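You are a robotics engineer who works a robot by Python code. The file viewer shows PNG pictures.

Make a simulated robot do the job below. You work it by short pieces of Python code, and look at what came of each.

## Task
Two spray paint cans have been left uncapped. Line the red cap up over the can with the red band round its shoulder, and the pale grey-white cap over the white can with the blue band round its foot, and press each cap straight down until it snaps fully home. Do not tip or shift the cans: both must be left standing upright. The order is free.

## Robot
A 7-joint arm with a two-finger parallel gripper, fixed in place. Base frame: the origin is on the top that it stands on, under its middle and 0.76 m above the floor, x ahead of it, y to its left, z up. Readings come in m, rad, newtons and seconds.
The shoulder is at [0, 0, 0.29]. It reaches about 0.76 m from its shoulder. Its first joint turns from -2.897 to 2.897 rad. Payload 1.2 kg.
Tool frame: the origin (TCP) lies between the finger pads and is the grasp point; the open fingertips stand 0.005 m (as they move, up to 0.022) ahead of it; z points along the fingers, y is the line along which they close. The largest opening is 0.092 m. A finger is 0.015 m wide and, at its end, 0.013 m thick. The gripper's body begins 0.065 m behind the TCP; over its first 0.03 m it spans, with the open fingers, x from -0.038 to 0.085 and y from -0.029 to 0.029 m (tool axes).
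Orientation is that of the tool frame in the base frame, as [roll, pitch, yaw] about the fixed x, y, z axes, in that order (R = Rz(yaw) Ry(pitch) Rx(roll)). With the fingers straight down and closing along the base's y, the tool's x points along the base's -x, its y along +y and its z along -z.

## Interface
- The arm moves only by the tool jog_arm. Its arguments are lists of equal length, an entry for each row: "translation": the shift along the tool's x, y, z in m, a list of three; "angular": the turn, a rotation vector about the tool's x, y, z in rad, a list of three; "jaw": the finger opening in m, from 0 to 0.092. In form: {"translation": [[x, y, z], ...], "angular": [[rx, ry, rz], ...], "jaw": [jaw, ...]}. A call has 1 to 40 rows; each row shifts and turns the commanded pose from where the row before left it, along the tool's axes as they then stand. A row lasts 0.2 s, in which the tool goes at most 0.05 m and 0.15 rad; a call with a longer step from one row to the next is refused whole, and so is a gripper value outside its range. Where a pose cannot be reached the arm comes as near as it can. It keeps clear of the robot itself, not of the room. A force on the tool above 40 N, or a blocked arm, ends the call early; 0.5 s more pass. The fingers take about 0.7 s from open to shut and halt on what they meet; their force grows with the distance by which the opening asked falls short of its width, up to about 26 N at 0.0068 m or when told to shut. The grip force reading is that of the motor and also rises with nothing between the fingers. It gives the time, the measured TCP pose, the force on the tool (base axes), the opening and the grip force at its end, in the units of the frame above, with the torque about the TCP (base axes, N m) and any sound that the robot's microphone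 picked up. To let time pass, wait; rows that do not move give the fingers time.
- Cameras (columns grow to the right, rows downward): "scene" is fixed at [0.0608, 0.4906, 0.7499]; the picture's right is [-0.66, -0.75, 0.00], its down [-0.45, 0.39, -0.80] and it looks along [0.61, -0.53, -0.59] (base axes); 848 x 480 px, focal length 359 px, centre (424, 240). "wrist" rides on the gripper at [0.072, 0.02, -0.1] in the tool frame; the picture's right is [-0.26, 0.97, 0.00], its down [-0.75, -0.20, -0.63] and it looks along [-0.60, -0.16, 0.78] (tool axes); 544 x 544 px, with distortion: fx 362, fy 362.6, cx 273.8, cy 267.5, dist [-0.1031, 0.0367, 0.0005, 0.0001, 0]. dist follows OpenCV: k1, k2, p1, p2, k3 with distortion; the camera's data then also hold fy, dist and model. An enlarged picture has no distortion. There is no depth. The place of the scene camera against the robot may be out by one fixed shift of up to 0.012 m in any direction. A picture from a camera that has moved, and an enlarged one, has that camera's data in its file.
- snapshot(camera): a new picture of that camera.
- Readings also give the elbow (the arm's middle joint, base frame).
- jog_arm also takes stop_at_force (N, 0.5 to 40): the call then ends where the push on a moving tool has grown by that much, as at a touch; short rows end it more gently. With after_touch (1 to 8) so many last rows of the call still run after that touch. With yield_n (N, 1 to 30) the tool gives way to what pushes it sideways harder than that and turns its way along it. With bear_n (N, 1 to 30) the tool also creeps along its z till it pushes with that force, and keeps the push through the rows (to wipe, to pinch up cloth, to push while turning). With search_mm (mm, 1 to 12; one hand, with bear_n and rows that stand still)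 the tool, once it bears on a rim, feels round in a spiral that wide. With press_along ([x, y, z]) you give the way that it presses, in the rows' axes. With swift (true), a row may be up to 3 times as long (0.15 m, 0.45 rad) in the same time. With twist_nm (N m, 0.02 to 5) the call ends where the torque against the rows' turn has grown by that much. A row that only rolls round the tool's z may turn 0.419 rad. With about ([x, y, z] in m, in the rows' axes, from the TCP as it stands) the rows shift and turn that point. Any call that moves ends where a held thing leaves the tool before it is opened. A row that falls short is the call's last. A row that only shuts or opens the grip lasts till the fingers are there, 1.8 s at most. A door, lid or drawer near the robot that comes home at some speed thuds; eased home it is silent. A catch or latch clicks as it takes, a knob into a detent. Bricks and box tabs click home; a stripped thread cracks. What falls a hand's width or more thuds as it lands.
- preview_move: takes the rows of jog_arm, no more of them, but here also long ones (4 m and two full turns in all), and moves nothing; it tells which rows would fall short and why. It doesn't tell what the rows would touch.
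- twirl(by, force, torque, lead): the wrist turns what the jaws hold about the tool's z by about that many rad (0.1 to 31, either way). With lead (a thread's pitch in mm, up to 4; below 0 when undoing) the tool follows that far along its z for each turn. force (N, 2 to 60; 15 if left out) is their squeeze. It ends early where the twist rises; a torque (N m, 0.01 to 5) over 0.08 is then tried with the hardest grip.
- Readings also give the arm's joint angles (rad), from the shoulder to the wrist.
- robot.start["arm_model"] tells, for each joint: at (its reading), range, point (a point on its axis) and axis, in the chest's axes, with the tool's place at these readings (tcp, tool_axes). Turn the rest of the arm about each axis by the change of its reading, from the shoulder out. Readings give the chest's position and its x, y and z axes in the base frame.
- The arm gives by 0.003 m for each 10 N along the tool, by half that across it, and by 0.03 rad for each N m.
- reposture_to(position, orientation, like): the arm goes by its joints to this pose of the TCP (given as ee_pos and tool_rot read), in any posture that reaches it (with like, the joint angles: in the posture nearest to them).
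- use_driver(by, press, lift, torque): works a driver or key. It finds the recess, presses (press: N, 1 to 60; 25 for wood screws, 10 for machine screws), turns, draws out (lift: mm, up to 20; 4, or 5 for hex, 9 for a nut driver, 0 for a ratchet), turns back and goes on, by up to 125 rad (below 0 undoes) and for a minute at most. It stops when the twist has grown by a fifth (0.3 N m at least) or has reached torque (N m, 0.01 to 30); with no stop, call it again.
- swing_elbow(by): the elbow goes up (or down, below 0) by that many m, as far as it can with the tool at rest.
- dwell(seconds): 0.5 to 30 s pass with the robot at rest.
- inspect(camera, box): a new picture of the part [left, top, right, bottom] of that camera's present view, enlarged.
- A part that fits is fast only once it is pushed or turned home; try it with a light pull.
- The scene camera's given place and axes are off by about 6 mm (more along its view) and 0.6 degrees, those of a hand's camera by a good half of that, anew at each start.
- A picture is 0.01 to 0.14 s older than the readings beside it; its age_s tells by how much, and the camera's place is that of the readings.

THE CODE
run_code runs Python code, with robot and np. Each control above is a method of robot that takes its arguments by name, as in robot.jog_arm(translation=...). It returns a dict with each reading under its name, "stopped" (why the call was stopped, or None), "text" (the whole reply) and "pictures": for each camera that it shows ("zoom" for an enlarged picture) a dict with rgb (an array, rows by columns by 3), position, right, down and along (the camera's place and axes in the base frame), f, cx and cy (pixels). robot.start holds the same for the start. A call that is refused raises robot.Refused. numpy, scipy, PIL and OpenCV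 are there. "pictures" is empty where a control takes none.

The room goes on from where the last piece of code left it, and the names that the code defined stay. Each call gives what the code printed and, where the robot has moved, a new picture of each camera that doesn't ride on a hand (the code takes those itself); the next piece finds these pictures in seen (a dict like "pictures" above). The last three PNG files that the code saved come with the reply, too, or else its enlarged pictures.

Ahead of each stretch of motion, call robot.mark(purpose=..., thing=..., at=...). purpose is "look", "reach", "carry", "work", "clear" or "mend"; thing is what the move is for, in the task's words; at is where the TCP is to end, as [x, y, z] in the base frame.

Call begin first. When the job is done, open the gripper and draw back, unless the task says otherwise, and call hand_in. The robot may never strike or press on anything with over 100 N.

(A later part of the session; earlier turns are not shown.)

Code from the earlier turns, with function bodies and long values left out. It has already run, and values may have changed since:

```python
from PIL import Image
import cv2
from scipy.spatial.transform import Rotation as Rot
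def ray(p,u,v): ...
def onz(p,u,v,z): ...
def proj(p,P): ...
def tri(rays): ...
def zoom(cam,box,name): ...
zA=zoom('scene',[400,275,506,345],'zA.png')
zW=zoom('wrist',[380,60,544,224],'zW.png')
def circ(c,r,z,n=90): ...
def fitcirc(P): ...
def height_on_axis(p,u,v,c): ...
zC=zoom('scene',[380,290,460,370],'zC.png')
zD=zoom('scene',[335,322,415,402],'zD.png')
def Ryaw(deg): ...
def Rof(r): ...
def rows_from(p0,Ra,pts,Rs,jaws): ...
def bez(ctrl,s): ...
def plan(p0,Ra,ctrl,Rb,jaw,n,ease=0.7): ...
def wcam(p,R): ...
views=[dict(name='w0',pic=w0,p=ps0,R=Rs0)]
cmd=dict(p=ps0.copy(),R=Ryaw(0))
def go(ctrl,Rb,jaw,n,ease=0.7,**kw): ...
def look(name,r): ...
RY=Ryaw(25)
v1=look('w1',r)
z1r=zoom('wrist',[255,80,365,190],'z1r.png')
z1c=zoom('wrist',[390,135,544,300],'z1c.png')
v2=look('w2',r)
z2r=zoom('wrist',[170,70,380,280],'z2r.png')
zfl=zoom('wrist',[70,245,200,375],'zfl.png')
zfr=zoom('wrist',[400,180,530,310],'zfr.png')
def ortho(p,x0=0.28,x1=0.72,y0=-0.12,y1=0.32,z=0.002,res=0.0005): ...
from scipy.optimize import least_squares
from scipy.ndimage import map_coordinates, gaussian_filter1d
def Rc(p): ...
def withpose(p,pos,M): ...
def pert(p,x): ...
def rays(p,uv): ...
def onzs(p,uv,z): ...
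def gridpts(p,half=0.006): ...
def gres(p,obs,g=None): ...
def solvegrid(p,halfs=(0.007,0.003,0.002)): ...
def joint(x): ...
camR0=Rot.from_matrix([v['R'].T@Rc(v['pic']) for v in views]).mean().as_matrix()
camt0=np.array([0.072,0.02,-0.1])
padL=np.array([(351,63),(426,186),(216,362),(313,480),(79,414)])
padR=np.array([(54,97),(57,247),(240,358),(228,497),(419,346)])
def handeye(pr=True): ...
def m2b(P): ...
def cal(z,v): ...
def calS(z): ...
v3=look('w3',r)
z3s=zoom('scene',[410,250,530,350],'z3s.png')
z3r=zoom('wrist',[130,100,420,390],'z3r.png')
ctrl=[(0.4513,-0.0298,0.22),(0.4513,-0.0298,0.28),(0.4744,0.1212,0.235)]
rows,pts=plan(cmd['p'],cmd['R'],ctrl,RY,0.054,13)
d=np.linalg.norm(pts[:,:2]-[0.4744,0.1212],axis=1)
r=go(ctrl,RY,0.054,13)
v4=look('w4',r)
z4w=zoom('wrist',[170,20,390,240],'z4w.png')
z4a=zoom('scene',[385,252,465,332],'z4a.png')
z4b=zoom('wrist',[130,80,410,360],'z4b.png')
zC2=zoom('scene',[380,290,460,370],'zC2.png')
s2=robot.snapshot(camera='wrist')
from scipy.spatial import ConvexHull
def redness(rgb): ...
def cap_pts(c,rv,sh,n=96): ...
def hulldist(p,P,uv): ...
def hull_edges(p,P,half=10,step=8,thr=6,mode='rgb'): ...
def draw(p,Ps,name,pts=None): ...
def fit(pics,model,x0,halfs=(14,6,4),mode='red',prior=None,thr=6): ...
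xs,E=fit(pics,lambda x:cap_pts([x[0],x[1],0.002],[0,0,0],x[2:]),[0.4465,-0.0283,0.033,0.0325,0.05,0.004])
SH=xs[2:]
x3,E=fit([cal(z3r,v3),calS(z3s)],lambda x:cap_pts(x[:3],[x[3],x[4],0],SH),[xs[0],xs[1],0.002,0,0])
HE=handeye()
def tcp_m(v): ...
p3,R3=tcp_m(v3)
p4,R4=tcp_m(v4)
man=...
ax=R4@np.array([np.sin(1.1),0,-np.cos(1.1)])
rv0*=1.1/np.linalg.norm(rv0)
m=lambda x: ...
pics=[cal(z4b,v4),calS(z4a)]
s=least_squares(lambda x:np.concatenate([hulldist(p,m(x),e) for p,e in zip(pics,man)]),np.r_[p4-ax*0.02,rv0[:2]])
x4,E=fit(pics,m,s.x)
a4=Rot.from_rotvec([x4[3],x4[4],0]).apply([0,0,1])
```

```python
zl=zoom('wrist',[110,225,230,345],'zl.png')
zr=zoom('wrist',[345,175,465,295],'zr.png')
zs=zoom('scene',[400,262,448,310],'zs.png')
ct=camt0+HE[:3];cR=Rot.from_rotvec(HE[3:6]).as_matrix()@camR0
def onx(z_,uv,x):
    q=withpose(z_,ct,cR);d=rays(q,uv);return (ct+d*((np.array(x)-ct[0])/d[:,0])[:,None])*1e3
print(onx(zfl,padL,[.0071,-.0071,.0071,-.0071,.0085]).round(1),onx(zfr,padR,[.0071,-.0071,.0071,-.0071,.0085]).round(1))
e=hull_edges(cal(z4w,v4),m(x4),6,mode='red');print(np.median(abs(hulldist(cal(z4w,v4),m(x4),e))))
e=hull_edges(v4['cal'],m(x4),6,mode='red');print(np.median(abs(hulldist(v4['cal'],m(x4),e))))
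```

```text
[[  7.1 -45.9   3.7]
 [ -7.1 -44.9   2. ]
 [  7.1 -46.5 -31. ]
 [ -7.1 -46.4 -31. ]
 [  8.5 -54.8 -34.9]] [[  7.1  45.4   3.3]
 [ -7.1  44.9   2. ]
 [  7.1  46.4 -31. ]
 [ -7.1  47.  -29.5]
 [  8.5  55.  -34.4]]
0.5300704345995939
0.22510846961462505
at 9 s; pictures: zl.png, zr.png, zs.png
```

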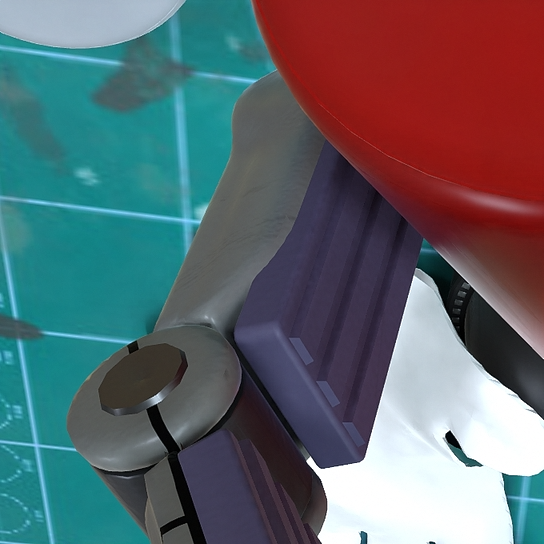

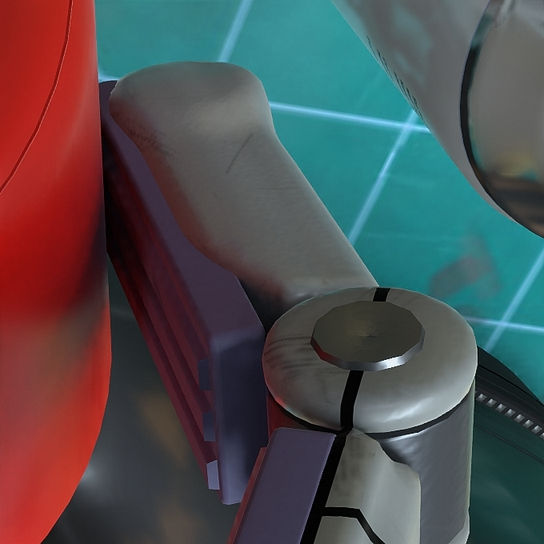

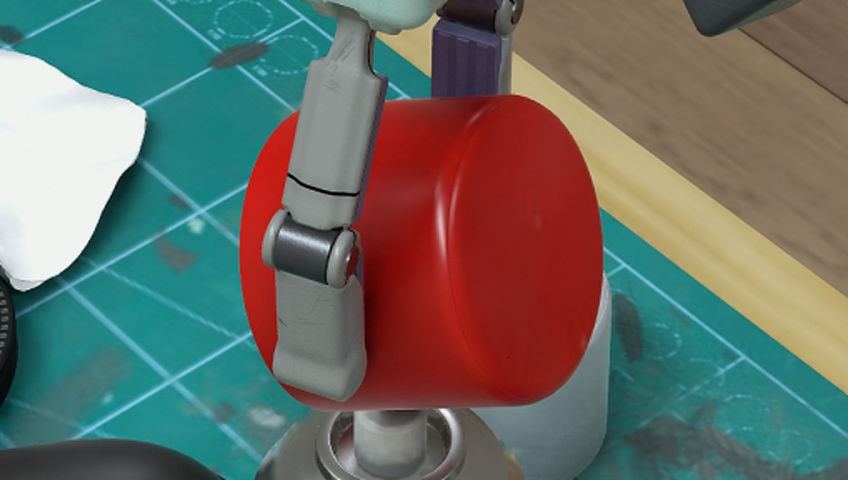

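```python
print(onx(zl,[(143,375),(278,328),(362,460)],[.0085,.0071,-.0071]).round(1),onx(zr,[(368,334),(100,88),(215,340),(220,503)],[.0085,.0071,.0071,-.0071]).round(1))
print('w3',onx(v3['pic'],[(277/2-.25,618/2-.25),(861/2-.25,495/2-.25)],[.0085,.0085]).round(1))
for yw,ph in((0,40),(0,45),(10,40),(-15,45)):
    Rp=Ryaw(yw)@Rot.from_euler('y',ph,degrees=True).as_matrix()
    rim=Rp@np.array([-0.005,0,0.052]);tg=np.array([0.385,-0.02,0.001])-rim
    rows,pts=plan(cmd['p'],cmd['R'],[(0.465,0.09,0.29),(0.42,-0.03,0.27),(tg[0],tg[1],0.2),tg+[0.013,0,-0.012]],Rp,0.054,14)
    print(yw,ph,tg.round(4),robot.preview_move(**rows)['text'])
```

```text
[[  8.5 -41.2 -23.7]
 [  7.1 -33.  -20.1]
 [ -7.1 -33.1 -19.8]] [[  8.5  41.1 -23.7]
 [  7.1  33.   14.4]
 [  7.1  33.2 -19.6]
 [ -7.1  32.8 -19.5]]
w3 [[  8.5 -42.  -23.6]
 [  8.5  41.8 -23.3]]
0 40 [ 0.4146 -0.02    0.044 ] every row is in reach
0 45 [ 0.4182 -0.02    0.0413] would fall short: row 12, 13, 14 (row 12: the arm would meet the robot's body; short by 0.007 m and 0.017 rad; no clear posture reaches the last pose from here; it does with the tool turned by [0.262, -0.367, -0.262] rad about the base axes)
10 40 [ 0.4141 -0.0149  0.044 ] every row is in reach
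-15 45 [ 0.4171 -0.0286  0.0413] would fall short: row 12, 13, 14 (row 12: the arm would meet the robot's body; short by 0.006 m and 0.017 rad; no clear posture reaches the last pose from here; it does with the tool turned by [0.157, -0.419, -0.262] rad about the base axes)
at 9 s; pictures: scene
```

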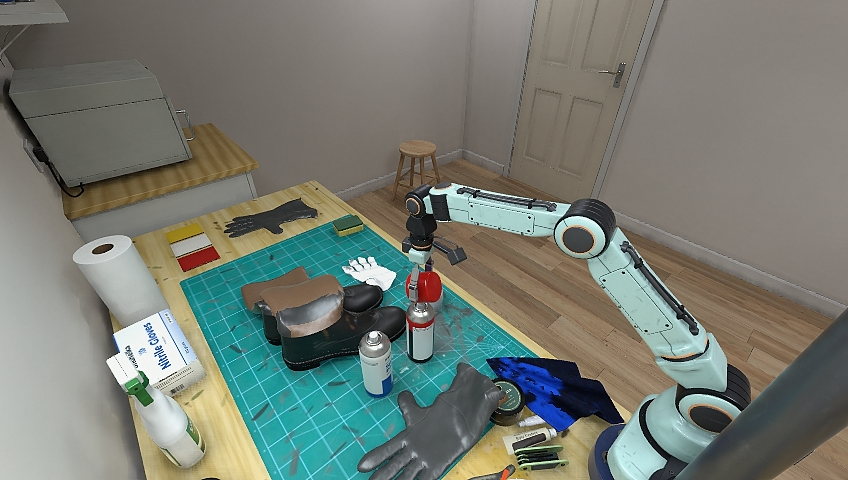

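```python
RY2=Ryaw(10);Rp=RY2@Rot.from_euler('y',39,degrees=True).as_matrix()
rimT=np.array([-0.005,0,0.052]);tg=np.array([0.390,-0.024,0.001])-Rp@rimT
ctrl=[(0.468,0.10,0.30),(0.42,-0.04,0.29),(tg[0],tg[1],0.2),tg+[0,0,0.012]]
rows,pts=plan(cmd['p'],cmd['R'],ctrl,Rp,0.054,14)
print(np.c_[np.linalg.norm(pts[:,:2]-[0.4744,0.1212],axis=1),pts[:,2]-0.053].round(3).tolist())
d=np.linalg.norm(pts[:,:2]-[0.4744,0.1212],axis=1);assert (pts[d<0.10,2]-0.053>0.186).all()
pv=robot.preview_move(**rows)['text'];print(pv);assert pv.startswith('every')
robot.mark(purpose='mend',thing='red cap',at=tg.round(4).tolist())
r=go(ctrl,Rp,0.054,14)
v5=look('w5',r)
z5a=zoom('scene',[425,270,535,365],'z5a.png')
z5b=zoom('wrist',[130,80,410,360],'z5b.png')
```

```text
[[0.005, 0.192], [0.016, 0.204], [0.036, 0.215], [0.061, 0.219], [0.09, 0.215], [0.117, 0.198], [0.136, 0.172], [0.146, 0.141], [0.15, 0.109], [0.151, 0.08], [0.151, 0.054], [0.151, 0.031], [0.151, 0.014], [0.151, 0.004]]
every row is in reach
t: 12.7
ee_pos: [0.4184, -0.02, 0.0563]
tool_rot: [-3.139, -0.677, -2.963]
ft_force: [0.6, 0.0, 0.3]
moment: [-0.02, -0.02, 0.02]
width: 0.065
finger_force: 24.9
joint angles: [-0.052, 1.375, -0.131, 0.723, 0.051, 1.714, -0.248]
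elbow: [0.2894, 0.0134, 0.3187]
joints allow a turn about the tool's z of: [4.014, -3.665]
chest position: [-0.0, 0.0003, 0.2907]
chest axes: [[1.0, 0.0, 0.0], [0.0, 1.0, 0.0], [0.0, 0.0, 1.0]]
stopped None cmd [ 0.4184 -0.019   0.0566] pics []
w5 camt [ 0.0743  0.0192 -0.0998]
at 13 s; pictures: scene, w5.png, z5a.png, z5b.png
```

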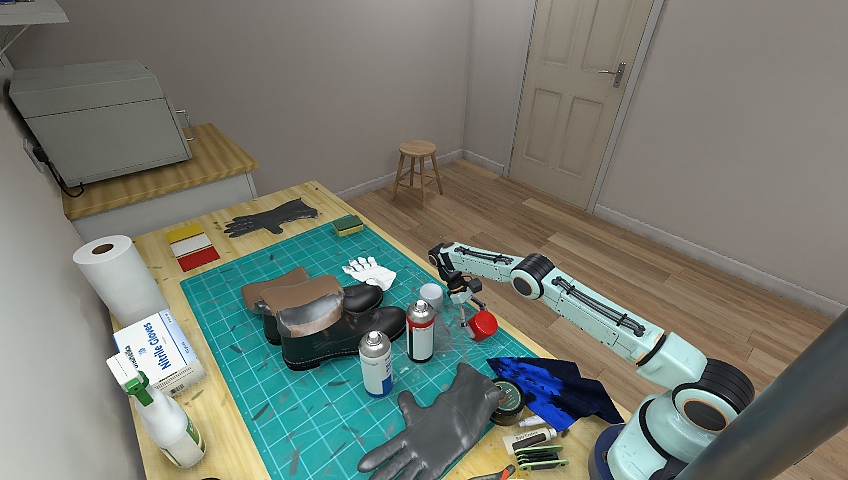

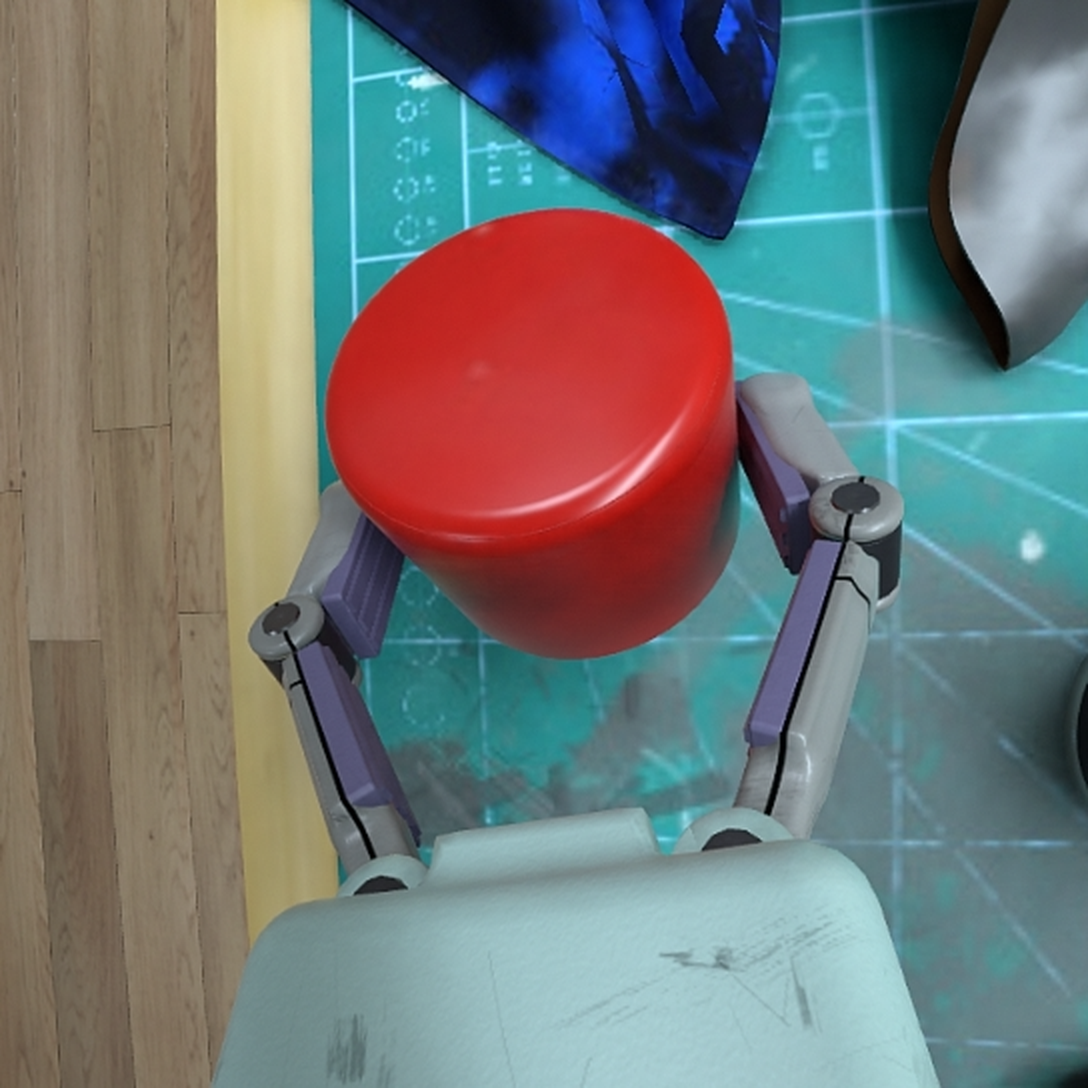

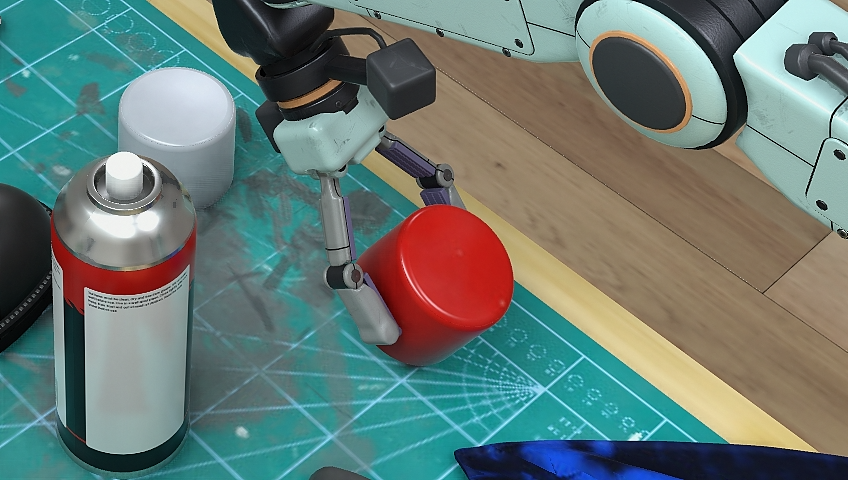

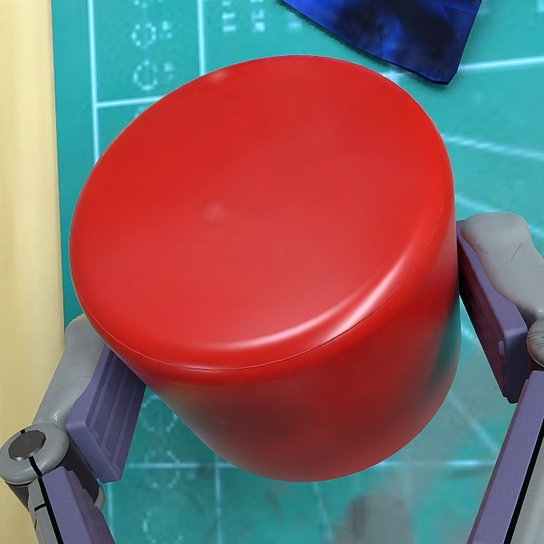

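```python
v5['cal'],v5['obs']=solvegrid(v5['pic'])
p5,R5=tcp_m(v5)
def rv_of(a):
    c=np.cross([0,0,1],a);return c/np.linalg.norm(c)*np.arccos(a[2])
b=p5+R5@(R4.T@(x4[:3]-p4));a=R5@R4.T@a4
x5,E=fit([cal(z5b,v5),calS(z5a)],m,np.r_[b,rv_of(a)[:2]])
th=np.hypot(x5[3],x5[4]);gap=m(x5)[:,2].min()-0.002;print('tilt',np.degrees(th),'gap',gap)
assert 0.006<gap<0.018
robot.mark(purpose='mend',thing='red cap',at=(cmd['p']+[0.013,0.002,-gap-0.012]).round(4).tolist())
pc=cmd['p']-[0,0,gap+0.0003]
piv=lambda t:np.array([-(0.0323*np.cos(t)-0.0235*np.sin(t)),0,-(0.0323*np.sin(t)+0.0235*np.cos(t))])
pts=[cmd['p']-[0,0,gap*0.4],cmd['p']-[0,0,gap*0.8],pc]+[pc+RY2@(piv(t)-piv(th)) for t in np.linspace(th,0,7)[1:]]
rows=rows_from(cmd['p'],Rp,pts,[Rp]*len(pts),[0.054,0.054,0.054]+[0.063]*6)
print(robot.preview_move(**rows)['text'])
r=robot.jog_arm(**rows,stop_at_force=14);print(r['text'],r['stopped'],pts[-1]);cmd['p']=pts[-1].copy()
v6=look('w6',r)
z6a=zoom('scene',[425,270,535,365],'z6a.png')
z6b=zoom('wrist',[130,80,410,360],'z6b.png')
```

```text
n 52 med mm 0.053 dpos mm [-1.78 -0.67 -1.59] drot mrad [-2.4 -6.6 -4.3]
fit [ 414.6   -19.05   29.08   84.91 -471.62] med px [np.float64(0.29), np.float64(0.45)] [159, 55]
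tilt 27.456203162203934 gap 0.012181795150767196
every row is in reach
t: 15.4
ee_pos: [0.4321, -0.0159, 0.033]
tool_rot: [3.141, -0.678, -2.963]
ft_force: [-0.4, 0.5, 1.4]
moment: [0.01, 0.01, -0.04]
width: 0.065
finger_force: 4.5
joint angles: [-0.033, 1.623, -0.131, 0.283, 0.049, 1.906, -0.237]
elbow: [0.2881, 0.0057, 0.2447]
joints allow a turn about the tool's z of: [0.0, 0.0]
chest position: [-0.0, 0.0003, 0.2907]
chest axes: [[1.0, 0.0, 0.0], [0.0, 1.0, 0.0], [0.0, 0.0, 1.0]] None [ 0.43265423 -0.01647891  0.03183078]
w6 camt [ 0.072   0.0188 -0.1002]
at 15 s; pictures: scene, w6.png, z6a.png, z6b.png
```

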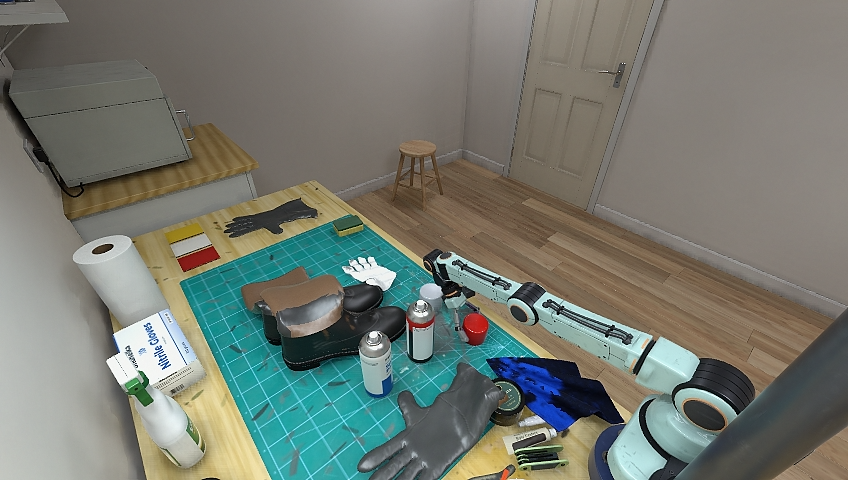

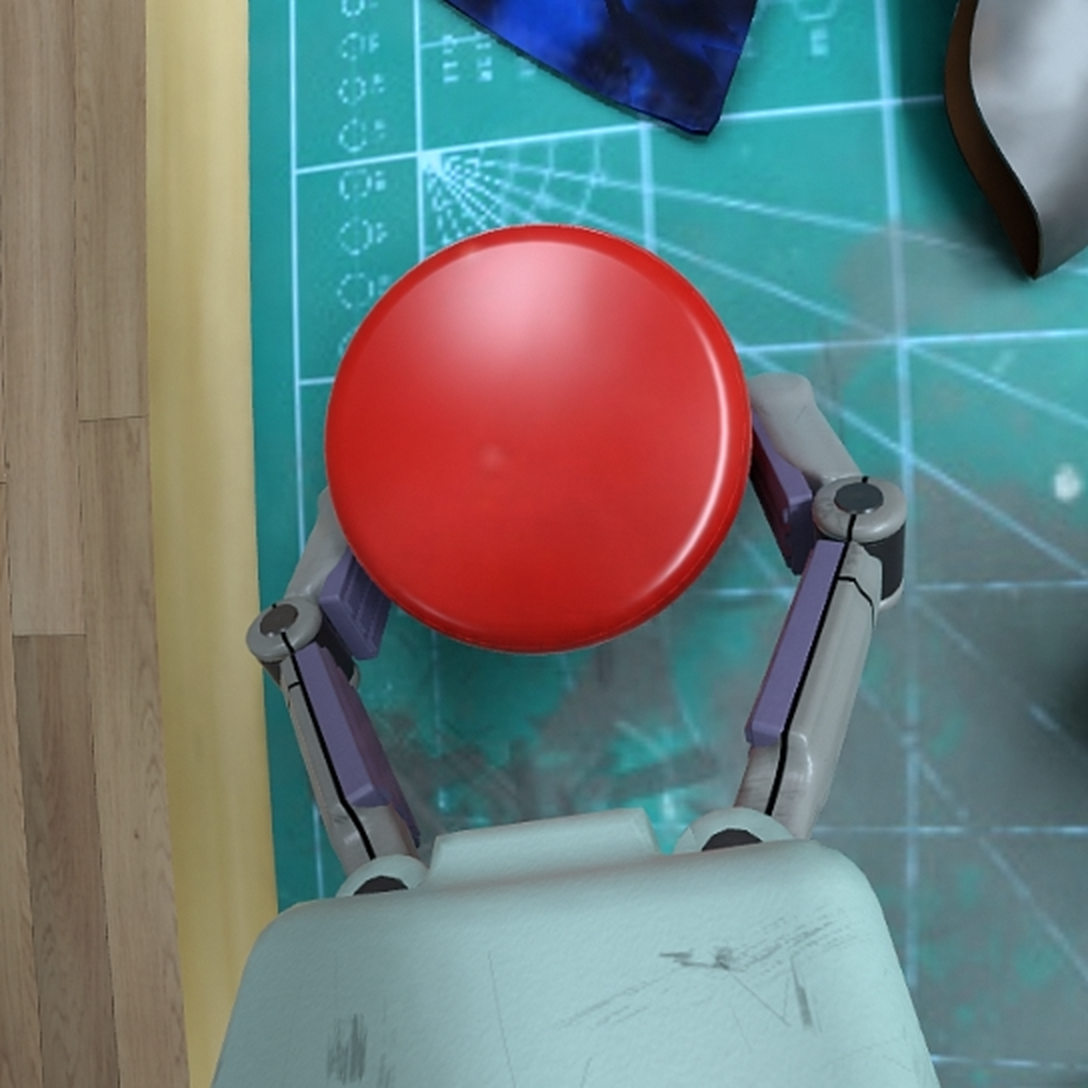

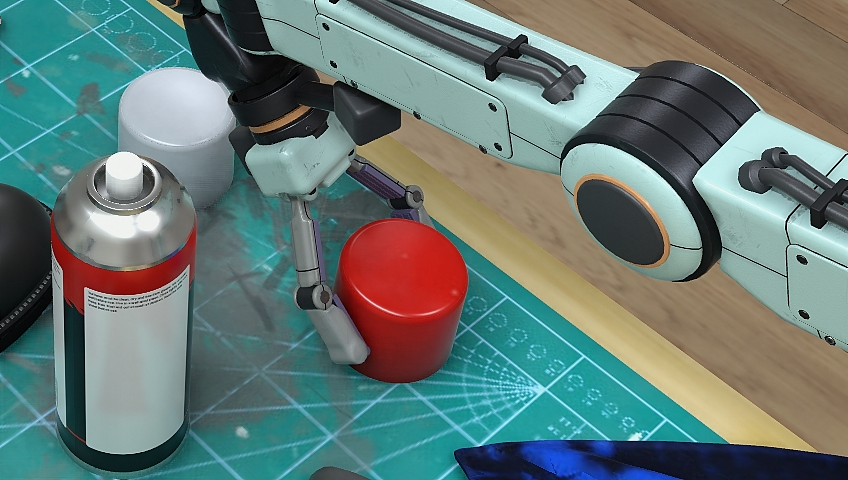

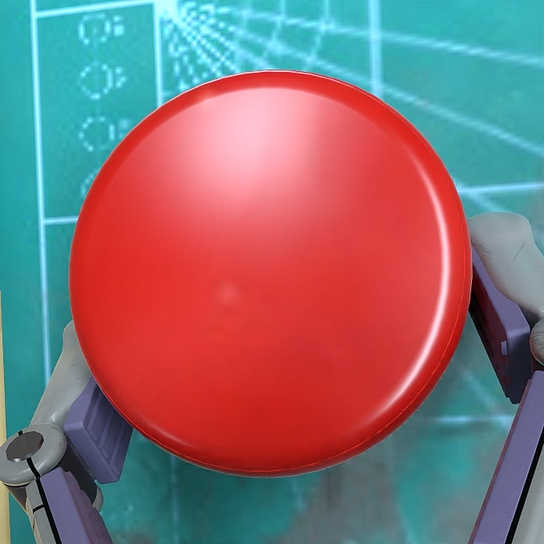

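```python
v6['cal'],v6['obs']=solvegrid(v6['pic'])
p6,R6=tcp_m(v6);print('tcp',p6,'cmd',cmd['p'],'tcp5',p5)
x6,E=fit([cal(z6b,v6),calS(z6a)],m,[0.418,-0.018,0.002,0,0],halfs=(20,8,4))
print('tilt',np.degrees(np.hypot(x6[3],x6[4])))
assert np.degrees(np.hypot(x6[3],x6[4]))<8
tgt=np.array([x6[0]+0.0042,x6[1]-0.0008,0.047])
robot.mark(purpose='mend',thing='red cap',at=tgt.round(4).tolist())
rows,pts=plan(cmd['p'],cmd['R'],[tgt],RY2,0.082,7)
rows['translation']=[[0,0,0]]+rows['translation'];rows['angular']=[[0,0,0]]+rows['angular'];rows['jaw']=[0.078]+rows['jaw']
pv=robot.preview_move(**rows)['text'];print(pv);assert pv.startswith('every')
r=robot.jog_arm(**rows);cmd['p']=tgt.copy();cmd['R']=RY2;print(r['text'],r['stopped'])
v7=look('w7',r)
z7a=zoom('scene',[425,270,535,365],'z7a.png')
z7b=zoom('wrist',[130,80,410,360],'z7b.png')
v7['cal'],v7['obs']=solvegrid(v7['pic']);p7,R7=tcp_m(v7)
x7,E=fit([cal(z7b,v7),calS(z7a)],m,[x6[0],x6[1],0.002,0,0])
def inhand(v,x):
    p,R=tcp_m(v);a=Rot.from_rotvec([x[3],x[4],0]).apply([0,0,1])
    print('tcp',p.round(4),'cap bottom in tool mm',(R.T@(x[:3]-p)*1e3).round(2),'axis',(R.T@a).round(4),'tilt deg',np.degrees(np.arccos(a[2])).round(2))
inhand(v7,x7)
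```

```text
n 50 med mm 0.04 dpos mm [-3.82 -0.97 -1.3 ] drot mrad [ 0.9 -5.6 -3.9]
tcp [ 0.42826939 -0.01473977  0.03363249] cmd [ 0.43265423 -0.01647891  0.03183078] tcp5 [ 0.41466218 -0.01857801  0.05779242]
fit [ 4.2109e+02 -1.6960e+01  3.3300e+00  4.2000e-01 -6.4220e+01] med px [np.float64(0.16), np.float64(0.47)] [160, 51]
tilt 3.6798553928558264
every row is in reach
t: 17.8
ee_pos: [0.4255, -0.0173, 0.0479]
tool_rot: [3.137, 0.0, -2.963]
ft_force: [0.1, 0.7, -0.2]
moment: [-0.01, 0.03, 0.01]
width: 0.0816
finger_force: 0.0
joint angles: [0.021, 0.901, -0.038, 1.63, -0.042, 0.613, -0.199]
elbow: [0.2466, -0.007, 0.4465]
joints allow a turn about the tool's z of: [3.84, -3.316]
chest position: [-0.0, 0.0003, 0.2907]
chest axes: [[1.0, 0.0, 0.0], [0.0, 1.0, 0.0], [0.0, 0.0, 1.0]] None
w7 camt [ 0.0732  0.0187 -0.0992]
n 50 med mm 0.04 dpos mm [-3.28 -0.15 -1.41] drot mrad [ 1.6 -6.5 -5.3]
fit [420.34 -16.49   1.81   1.68  -2.16] med px [np.float64(0.29), np.float64(0.35)] [149, 53]
tcp [ 0.42   -0.0163  0.0474] cap bottom in tool mm [-0.34 -0.39 45.63] axis [ 0.0026  0.0013 -1.    ] tilt deg 0.16
at 18 s; pictures: scene, w7.png, z7a.png, z7b.png
```

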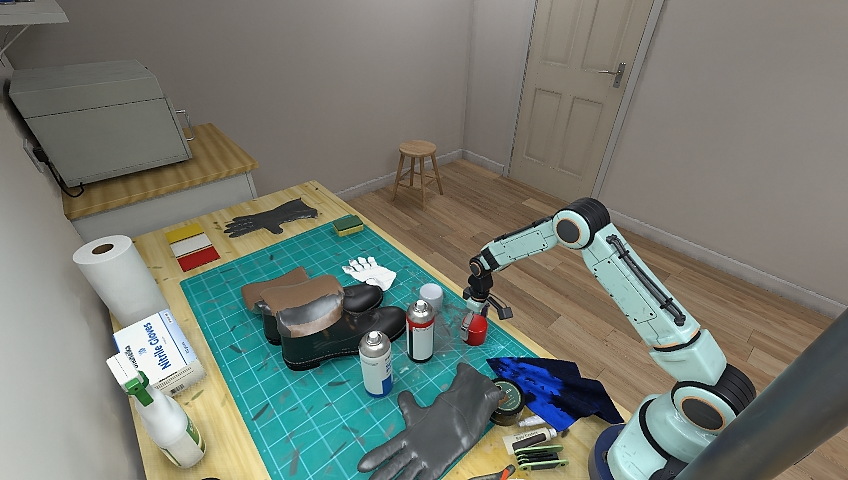

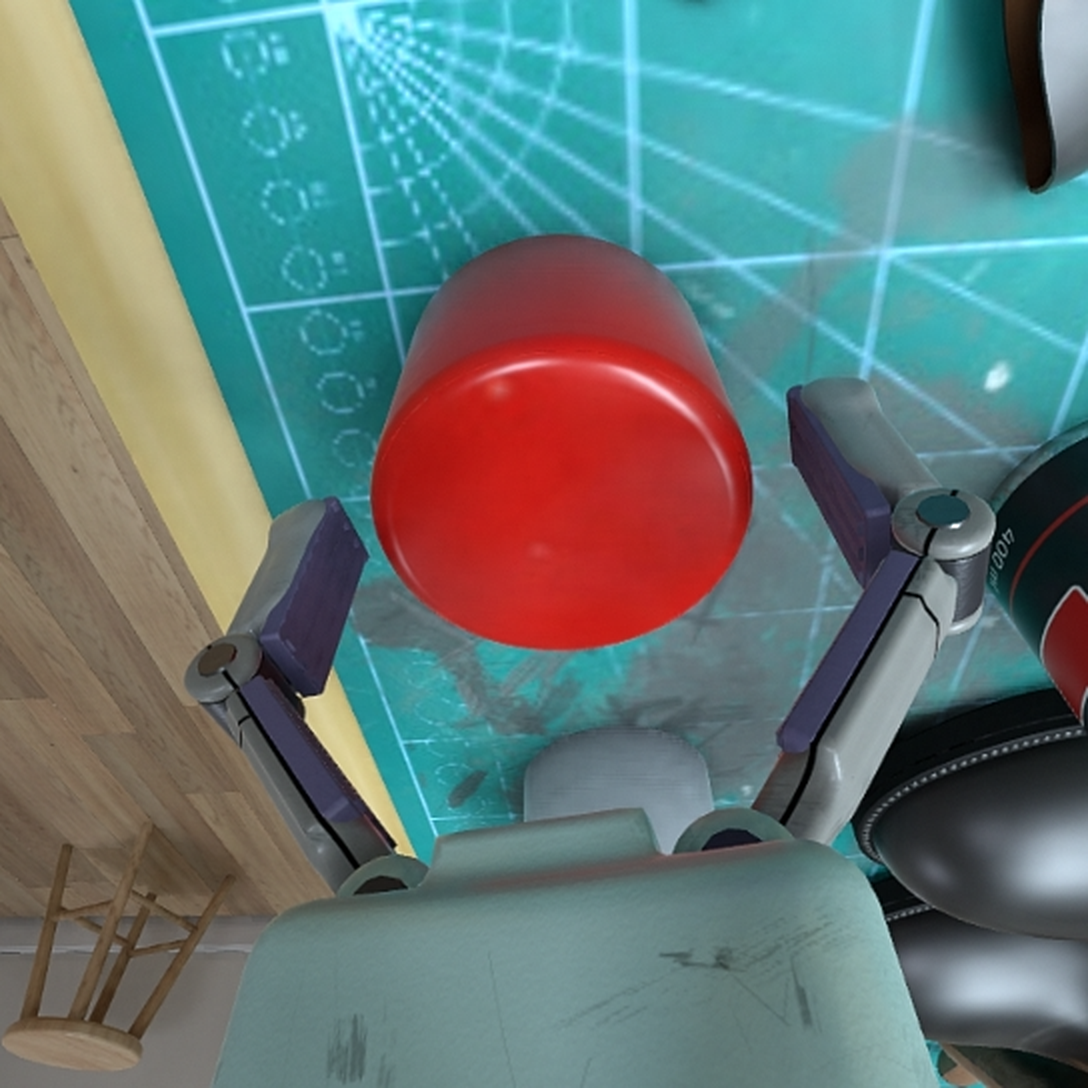

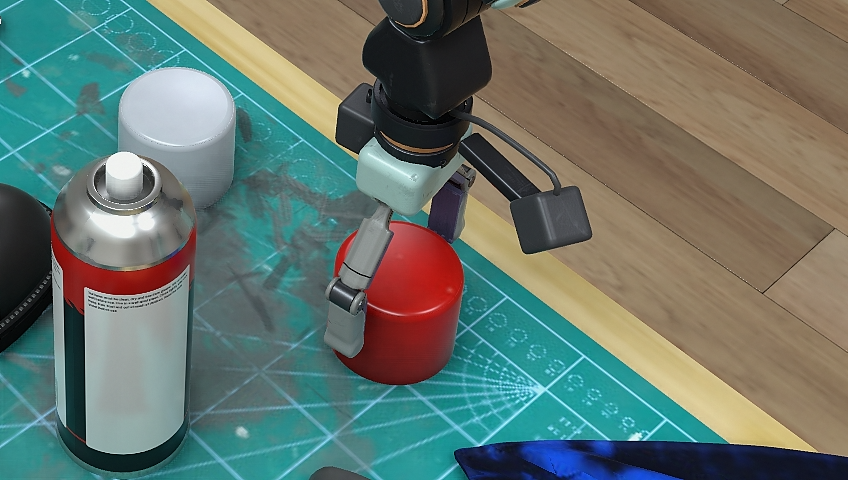

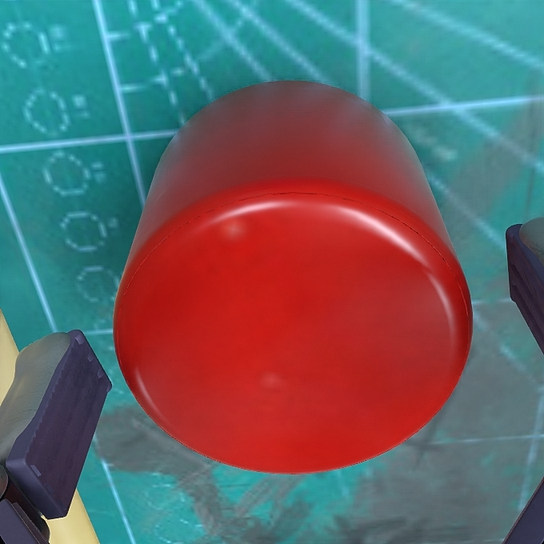

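```python
JW=0.062
robot.mark(purpose='reach',thing='red cap',at=cmd['p'].round(4).tolist())
r=robot.jog_arm(translation=[[0,0,0]]*2,angular=[[0,0,0]]*2,jaw=[0.069,JW]);print(r['width'],r['finger_force'])
robot.mark(purpose='carry',thing='red cap',at=[0.4744,0.1232,0.240])
r=go([cmd['p']+[0,0,0.075]],RY2,JW,5)
v8=look('w8',r)
z8a=zoom('scene',[425,250,535,345],'z8a.png')
z8b=zoom('wrist',[130,80,410,360],'z8b.png')
v8['cal'],v8['obs']=solvegrid(v8['pic']);p8,R8=tcp_m(v8)
x8,E=fit([cal(z8b,v8),calS(z8a)],m,np.r_[x7[:3]+p8-p7,0,0]);inhand(v8,x8)
```

```text
0.0651 7.5
t: 20.2
ee_pos: [0.4252, -0.0158, 0.1214]
tool_rot: [3.137, 0.0, -2.963]
ft_force: [0.6, 0.1, -0.4]
moment: [0.02, -0.03, 0.02]
width: 0.0651
finger_force: 9.4
joint angles: [0.017, 0.723, -0.04, 1.637, -0.044, 0.784, -0.195]
elbow: [0.2156, -0.0055, 0.4866]
joints allow a turn about the tool's z of: [3.84, -3.316]
chest position: [-0.0, 0.0003, 0.2907]
chest axes: [[1.0, 0.0, 0.0], [0.0, 1.0, 0.0], [0.0, 0.0, 1.0]]
stopped None cmd [ 0.4253 -0.0178  0.122 ] pics []
w8 camt [ 0.0732  0.0177 -0.1005]
n 108 med mm 0.064 dpos mm [-2.76  0.11 -1.88] drot mrad [ 2.1 -4.7 -5.1]
fit [420.62 -15.65  75.73   0.94  -0.87] med px [np.float64(0.35), np.float64(0.18)] [146, 58]
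tcp [ 0.4204 -0.0154  0.1217] cap bottom in tool mm [-0.21 -0.48 46.02] axis [ 0.0012  0.0029 -1.    ] tilt deg 0.07
at 20 s; pictures: scene, w8.png, z8a.png, z8b.png
```

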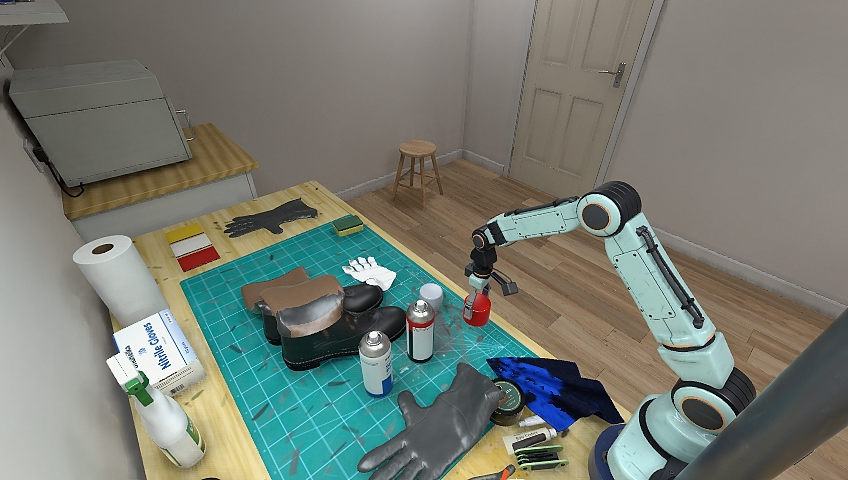

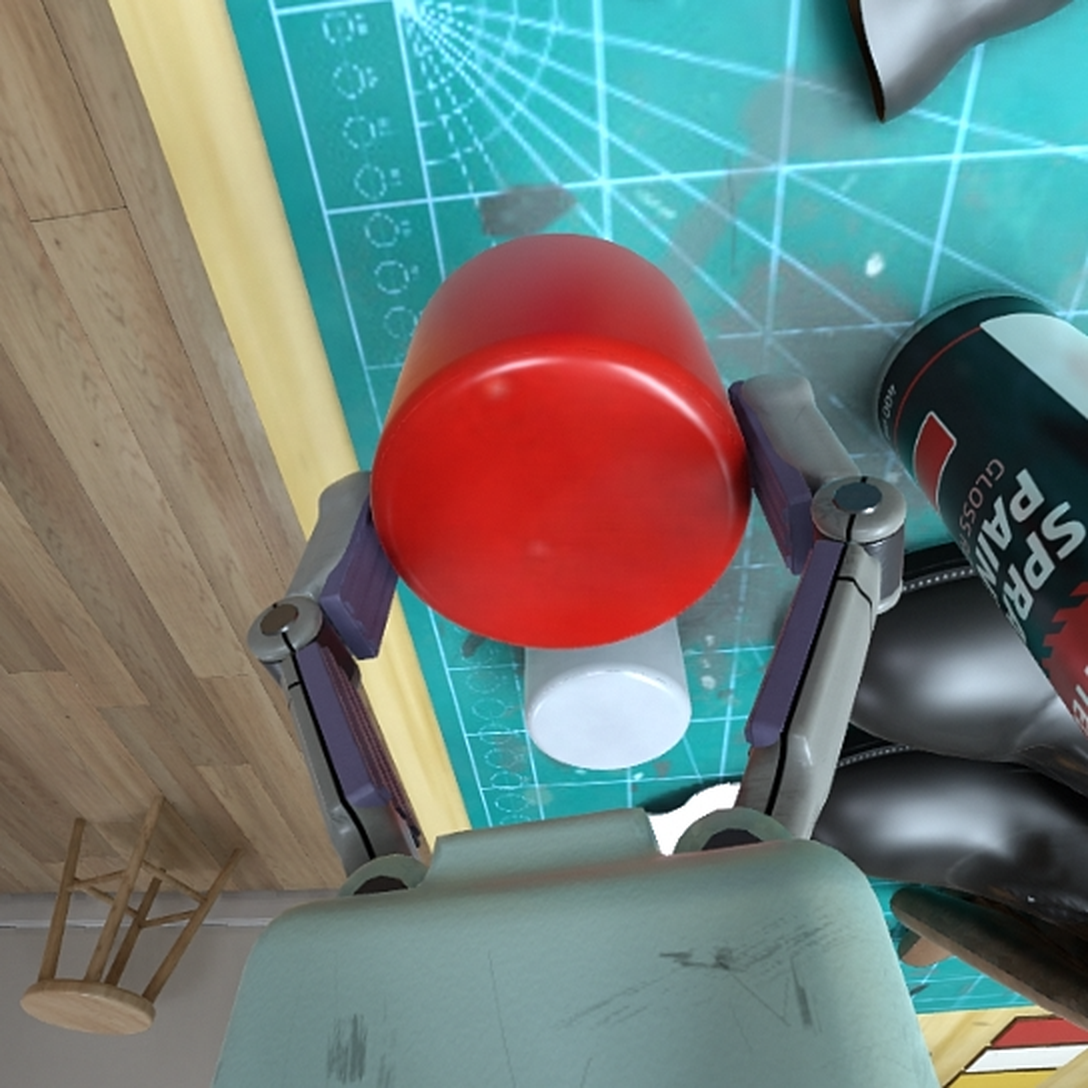

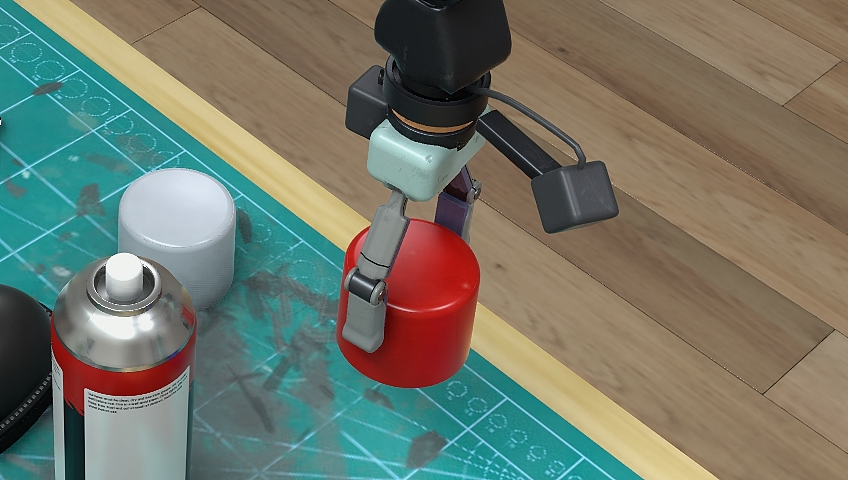

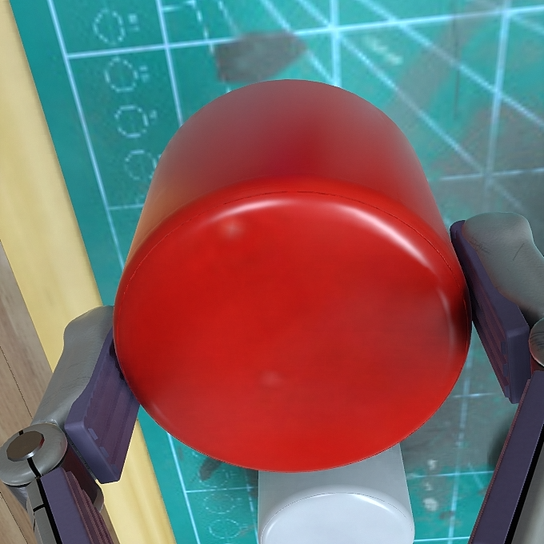

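```python
def can_pts(x,h=0.144):
    return np.r_[circ(x[:2],x[2],0.003,120),circ(x[:2],x[2],h,120)]
def fitcan(pics,x0,tag=None):
    x=np.array(x0,float)
    for hw in (0.003,0.0015,0.001):
        E=[];sc=[]
        for p in pics:
            k=p['f']/np.linalg.norm(p['position']-[x[0],x[1],0.08]);sc.append(k)
            e=hull_edges(p,can_pts(x),max(2,round(hw*k)),step=5,thr=4)
            top=hulldist(p,np.r_[circ(x[:2],x[2]+0.003,0.138),circ(x[:2],x[2]+0.003,0.15)],e)
            E.append(e[top>0])
        s=least_squares(lambda x:np.concatenate([hulldist(p,can_pts(x),e)/k/0.0003 for p,e,k in zip(pics,E,sc)]),x,loss='cauchy',x_scale=0.001);x=s.x
    print((x*1e3).round(2),[(len(e),(np.median(abs(hulldist(p,can_pts(x),e)))/k*1e3).round(2)) for p,e,k in zip(pics,E,sc)])
    if tag:
        for i in range(len(pics)):draw(pics[i],[can_pts(x)],f'{tag}{i}.png',E[i])
    return x
CR=fitcan([v8['cal'],cal(z1c,v1),cal(z4w,v4),calS(zC)],[0.470,0.1225,0.0325],'cr')
CW=fitcan([v4['cal'],calS(zD)],[0.4635,0.249,0.0325],'cw')
ims=[np.array(Image.open(f)) for f in ('cr0.png','cr1.png','cr2.png','cw0.png')]
Image.fromarray(np.vstack([np.hstack(ims[:2]),np.hstack(ims[2:])])).save('a.png')
Image.fromarray(np.vstack([np.array(Image.open(f)) for f in ('cr3.png','cw1.png')])).save('b.png')
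```

```text
[469.16 122.74  31.74] [(38, np.float64(0.56)), (112, np.float64(0.12)), (53, np.float64(0.22)), (51, np.float64(0.08))]
[465.93 248.2   32.34] [(19, np.float64(0.57)), (124, np.float64(0.07))]
at 20 s; pictures: cw1.png, a.png, b.png
```

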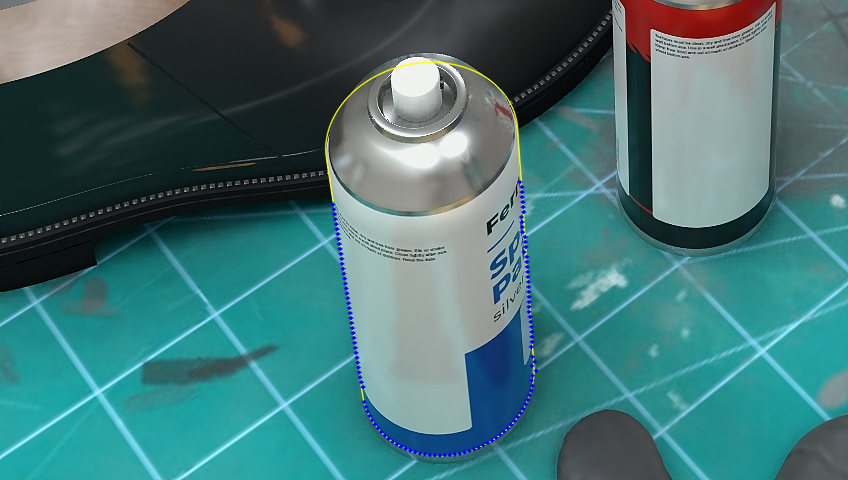

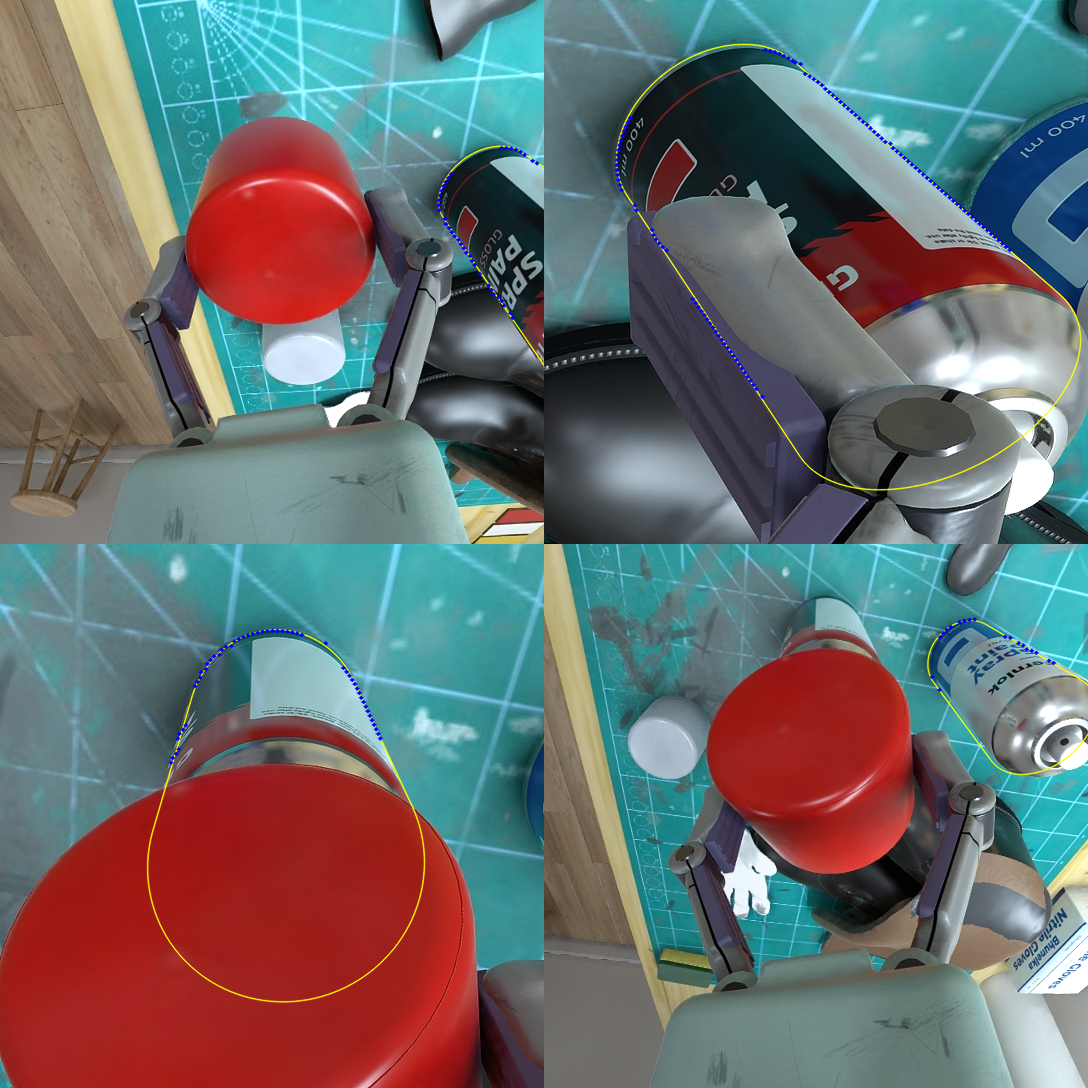

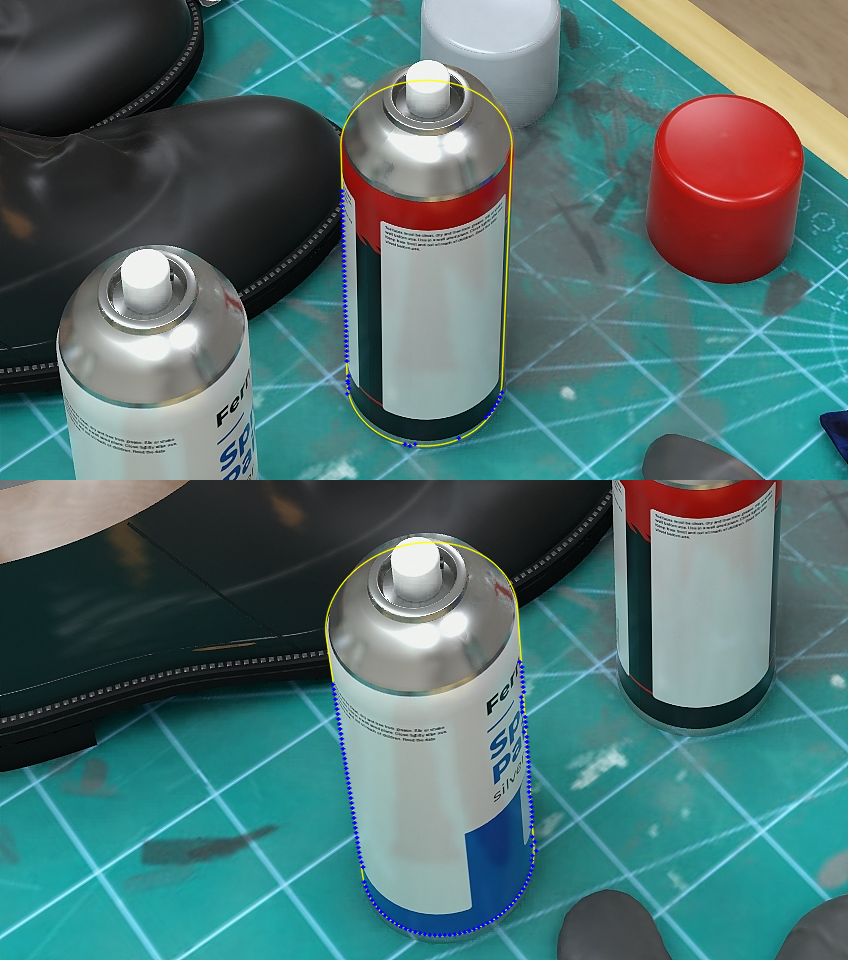

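```python
hv=np.array([0.4740,0.1250,0.238])
ctrl=[(0.4253,-0.0178,0.25),(0.435,0.01,0.27),hv]
rows,pts=plan(cmd['p'],cmd['R'],ctrl,RY2,JW,12)
d=np.linalg.norm(pts[:,:2]-hv[:2],axis=1);print(np.c_[d,pts[:,2]-0.046].round(3).tolist());assert (pts[d<0.10,2]-0.046>0.188).all()
robot.mark(purpose='carry',thing='red cap',at=hv.tolist())
r=go(ctrl,RY2,JW,12)
v9=look('w9',r)
z9a=zoom('scene',[385,258,465,338],'z9a.png')
z9b=zoom('wrist',[130,40,420,330],'z9b.png')
z9c=zoom('wrist',[205,40,355,190],'z9c.png')
z9d=zoom('wrist',[370,30,544,204],'z9d.png')
v9['cal'],v9['obs']=solvegrid(v9['pic']);p9,R9=tcp_m(v9)
x9,E=fit([cal(z9b,v9),calS(z9a)],m,np.r_[x8[:3]+p9-p8,0,0],halfs=(6,4));inhand(v9,x9)
Image.fromarray(z9a['rgb']).save('z9a.png');Image.fromarray(np.hstack([z9b['rgb'],z9d['rgb']])).save('z9bd.png');Image.fromarray(z9c['rgb']).save('z9c.png')
```

```text
[[0.151, 0.086], [0.15, 0.101], [0.149, 0.122], [0.146, 0.146], [0.138, 0.172], [0.121, 0.194], [0.096, 0.204], [0.069, 0.205], [0.045, 0.202], [0.025, 0.198], [0.009, 0.194], [0.0, 0.192]]
t: 23.1
ee_pos: [0.4736, 0.124, 0.2362]
tool_rot: [3.137, 0.0, -2.963]
ft_force: [0.0, 0.2, -0.6]
moment: [0.01, 0.0, 0.0]
width: 0.0651
finger_force: 10.0
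joint angles: [-0.244, 0.763, 0.044, 1.087, 0.093, 1.29, 0.009]
elbow: [0.216, 0.0569, 0.4767]
joints allow a turn about the tool's z of: [4.189, -4.363]
chest position: [-0.0, 0.0003, 0.2907]
chest axes: [[1.0, 0.0, 0.0], [0.0, 1.0, 0.0], [0.0, 0.0, 1.0]]
stopped None cmd [0.474 0.125 0.238] pics []
w9 camt [ 0.0739  0.0196 -0.1005]
n 190 med mm 0.058 dpos mm [-1.73 -0.09 -0.42] drot mrad [ 1.4 -3.9 -4.9]
fit [ 4.6894e+02  1.2559e+02  1.9178e+02  1.3600e+00 -1.6000e-01] med px [np.float64(0.36), np.float64(0.32)] [137, 63]
tcp [0.4687 0.1258 0.2379] cap bottom in tool mm [-0.28 -0.41 46.16] axis [ 0.0018  0.0019 -1.    ] tilt deg 0.08
at 23 s; pictures: scene, z9a.png, z9bd.png, z9c.png
```

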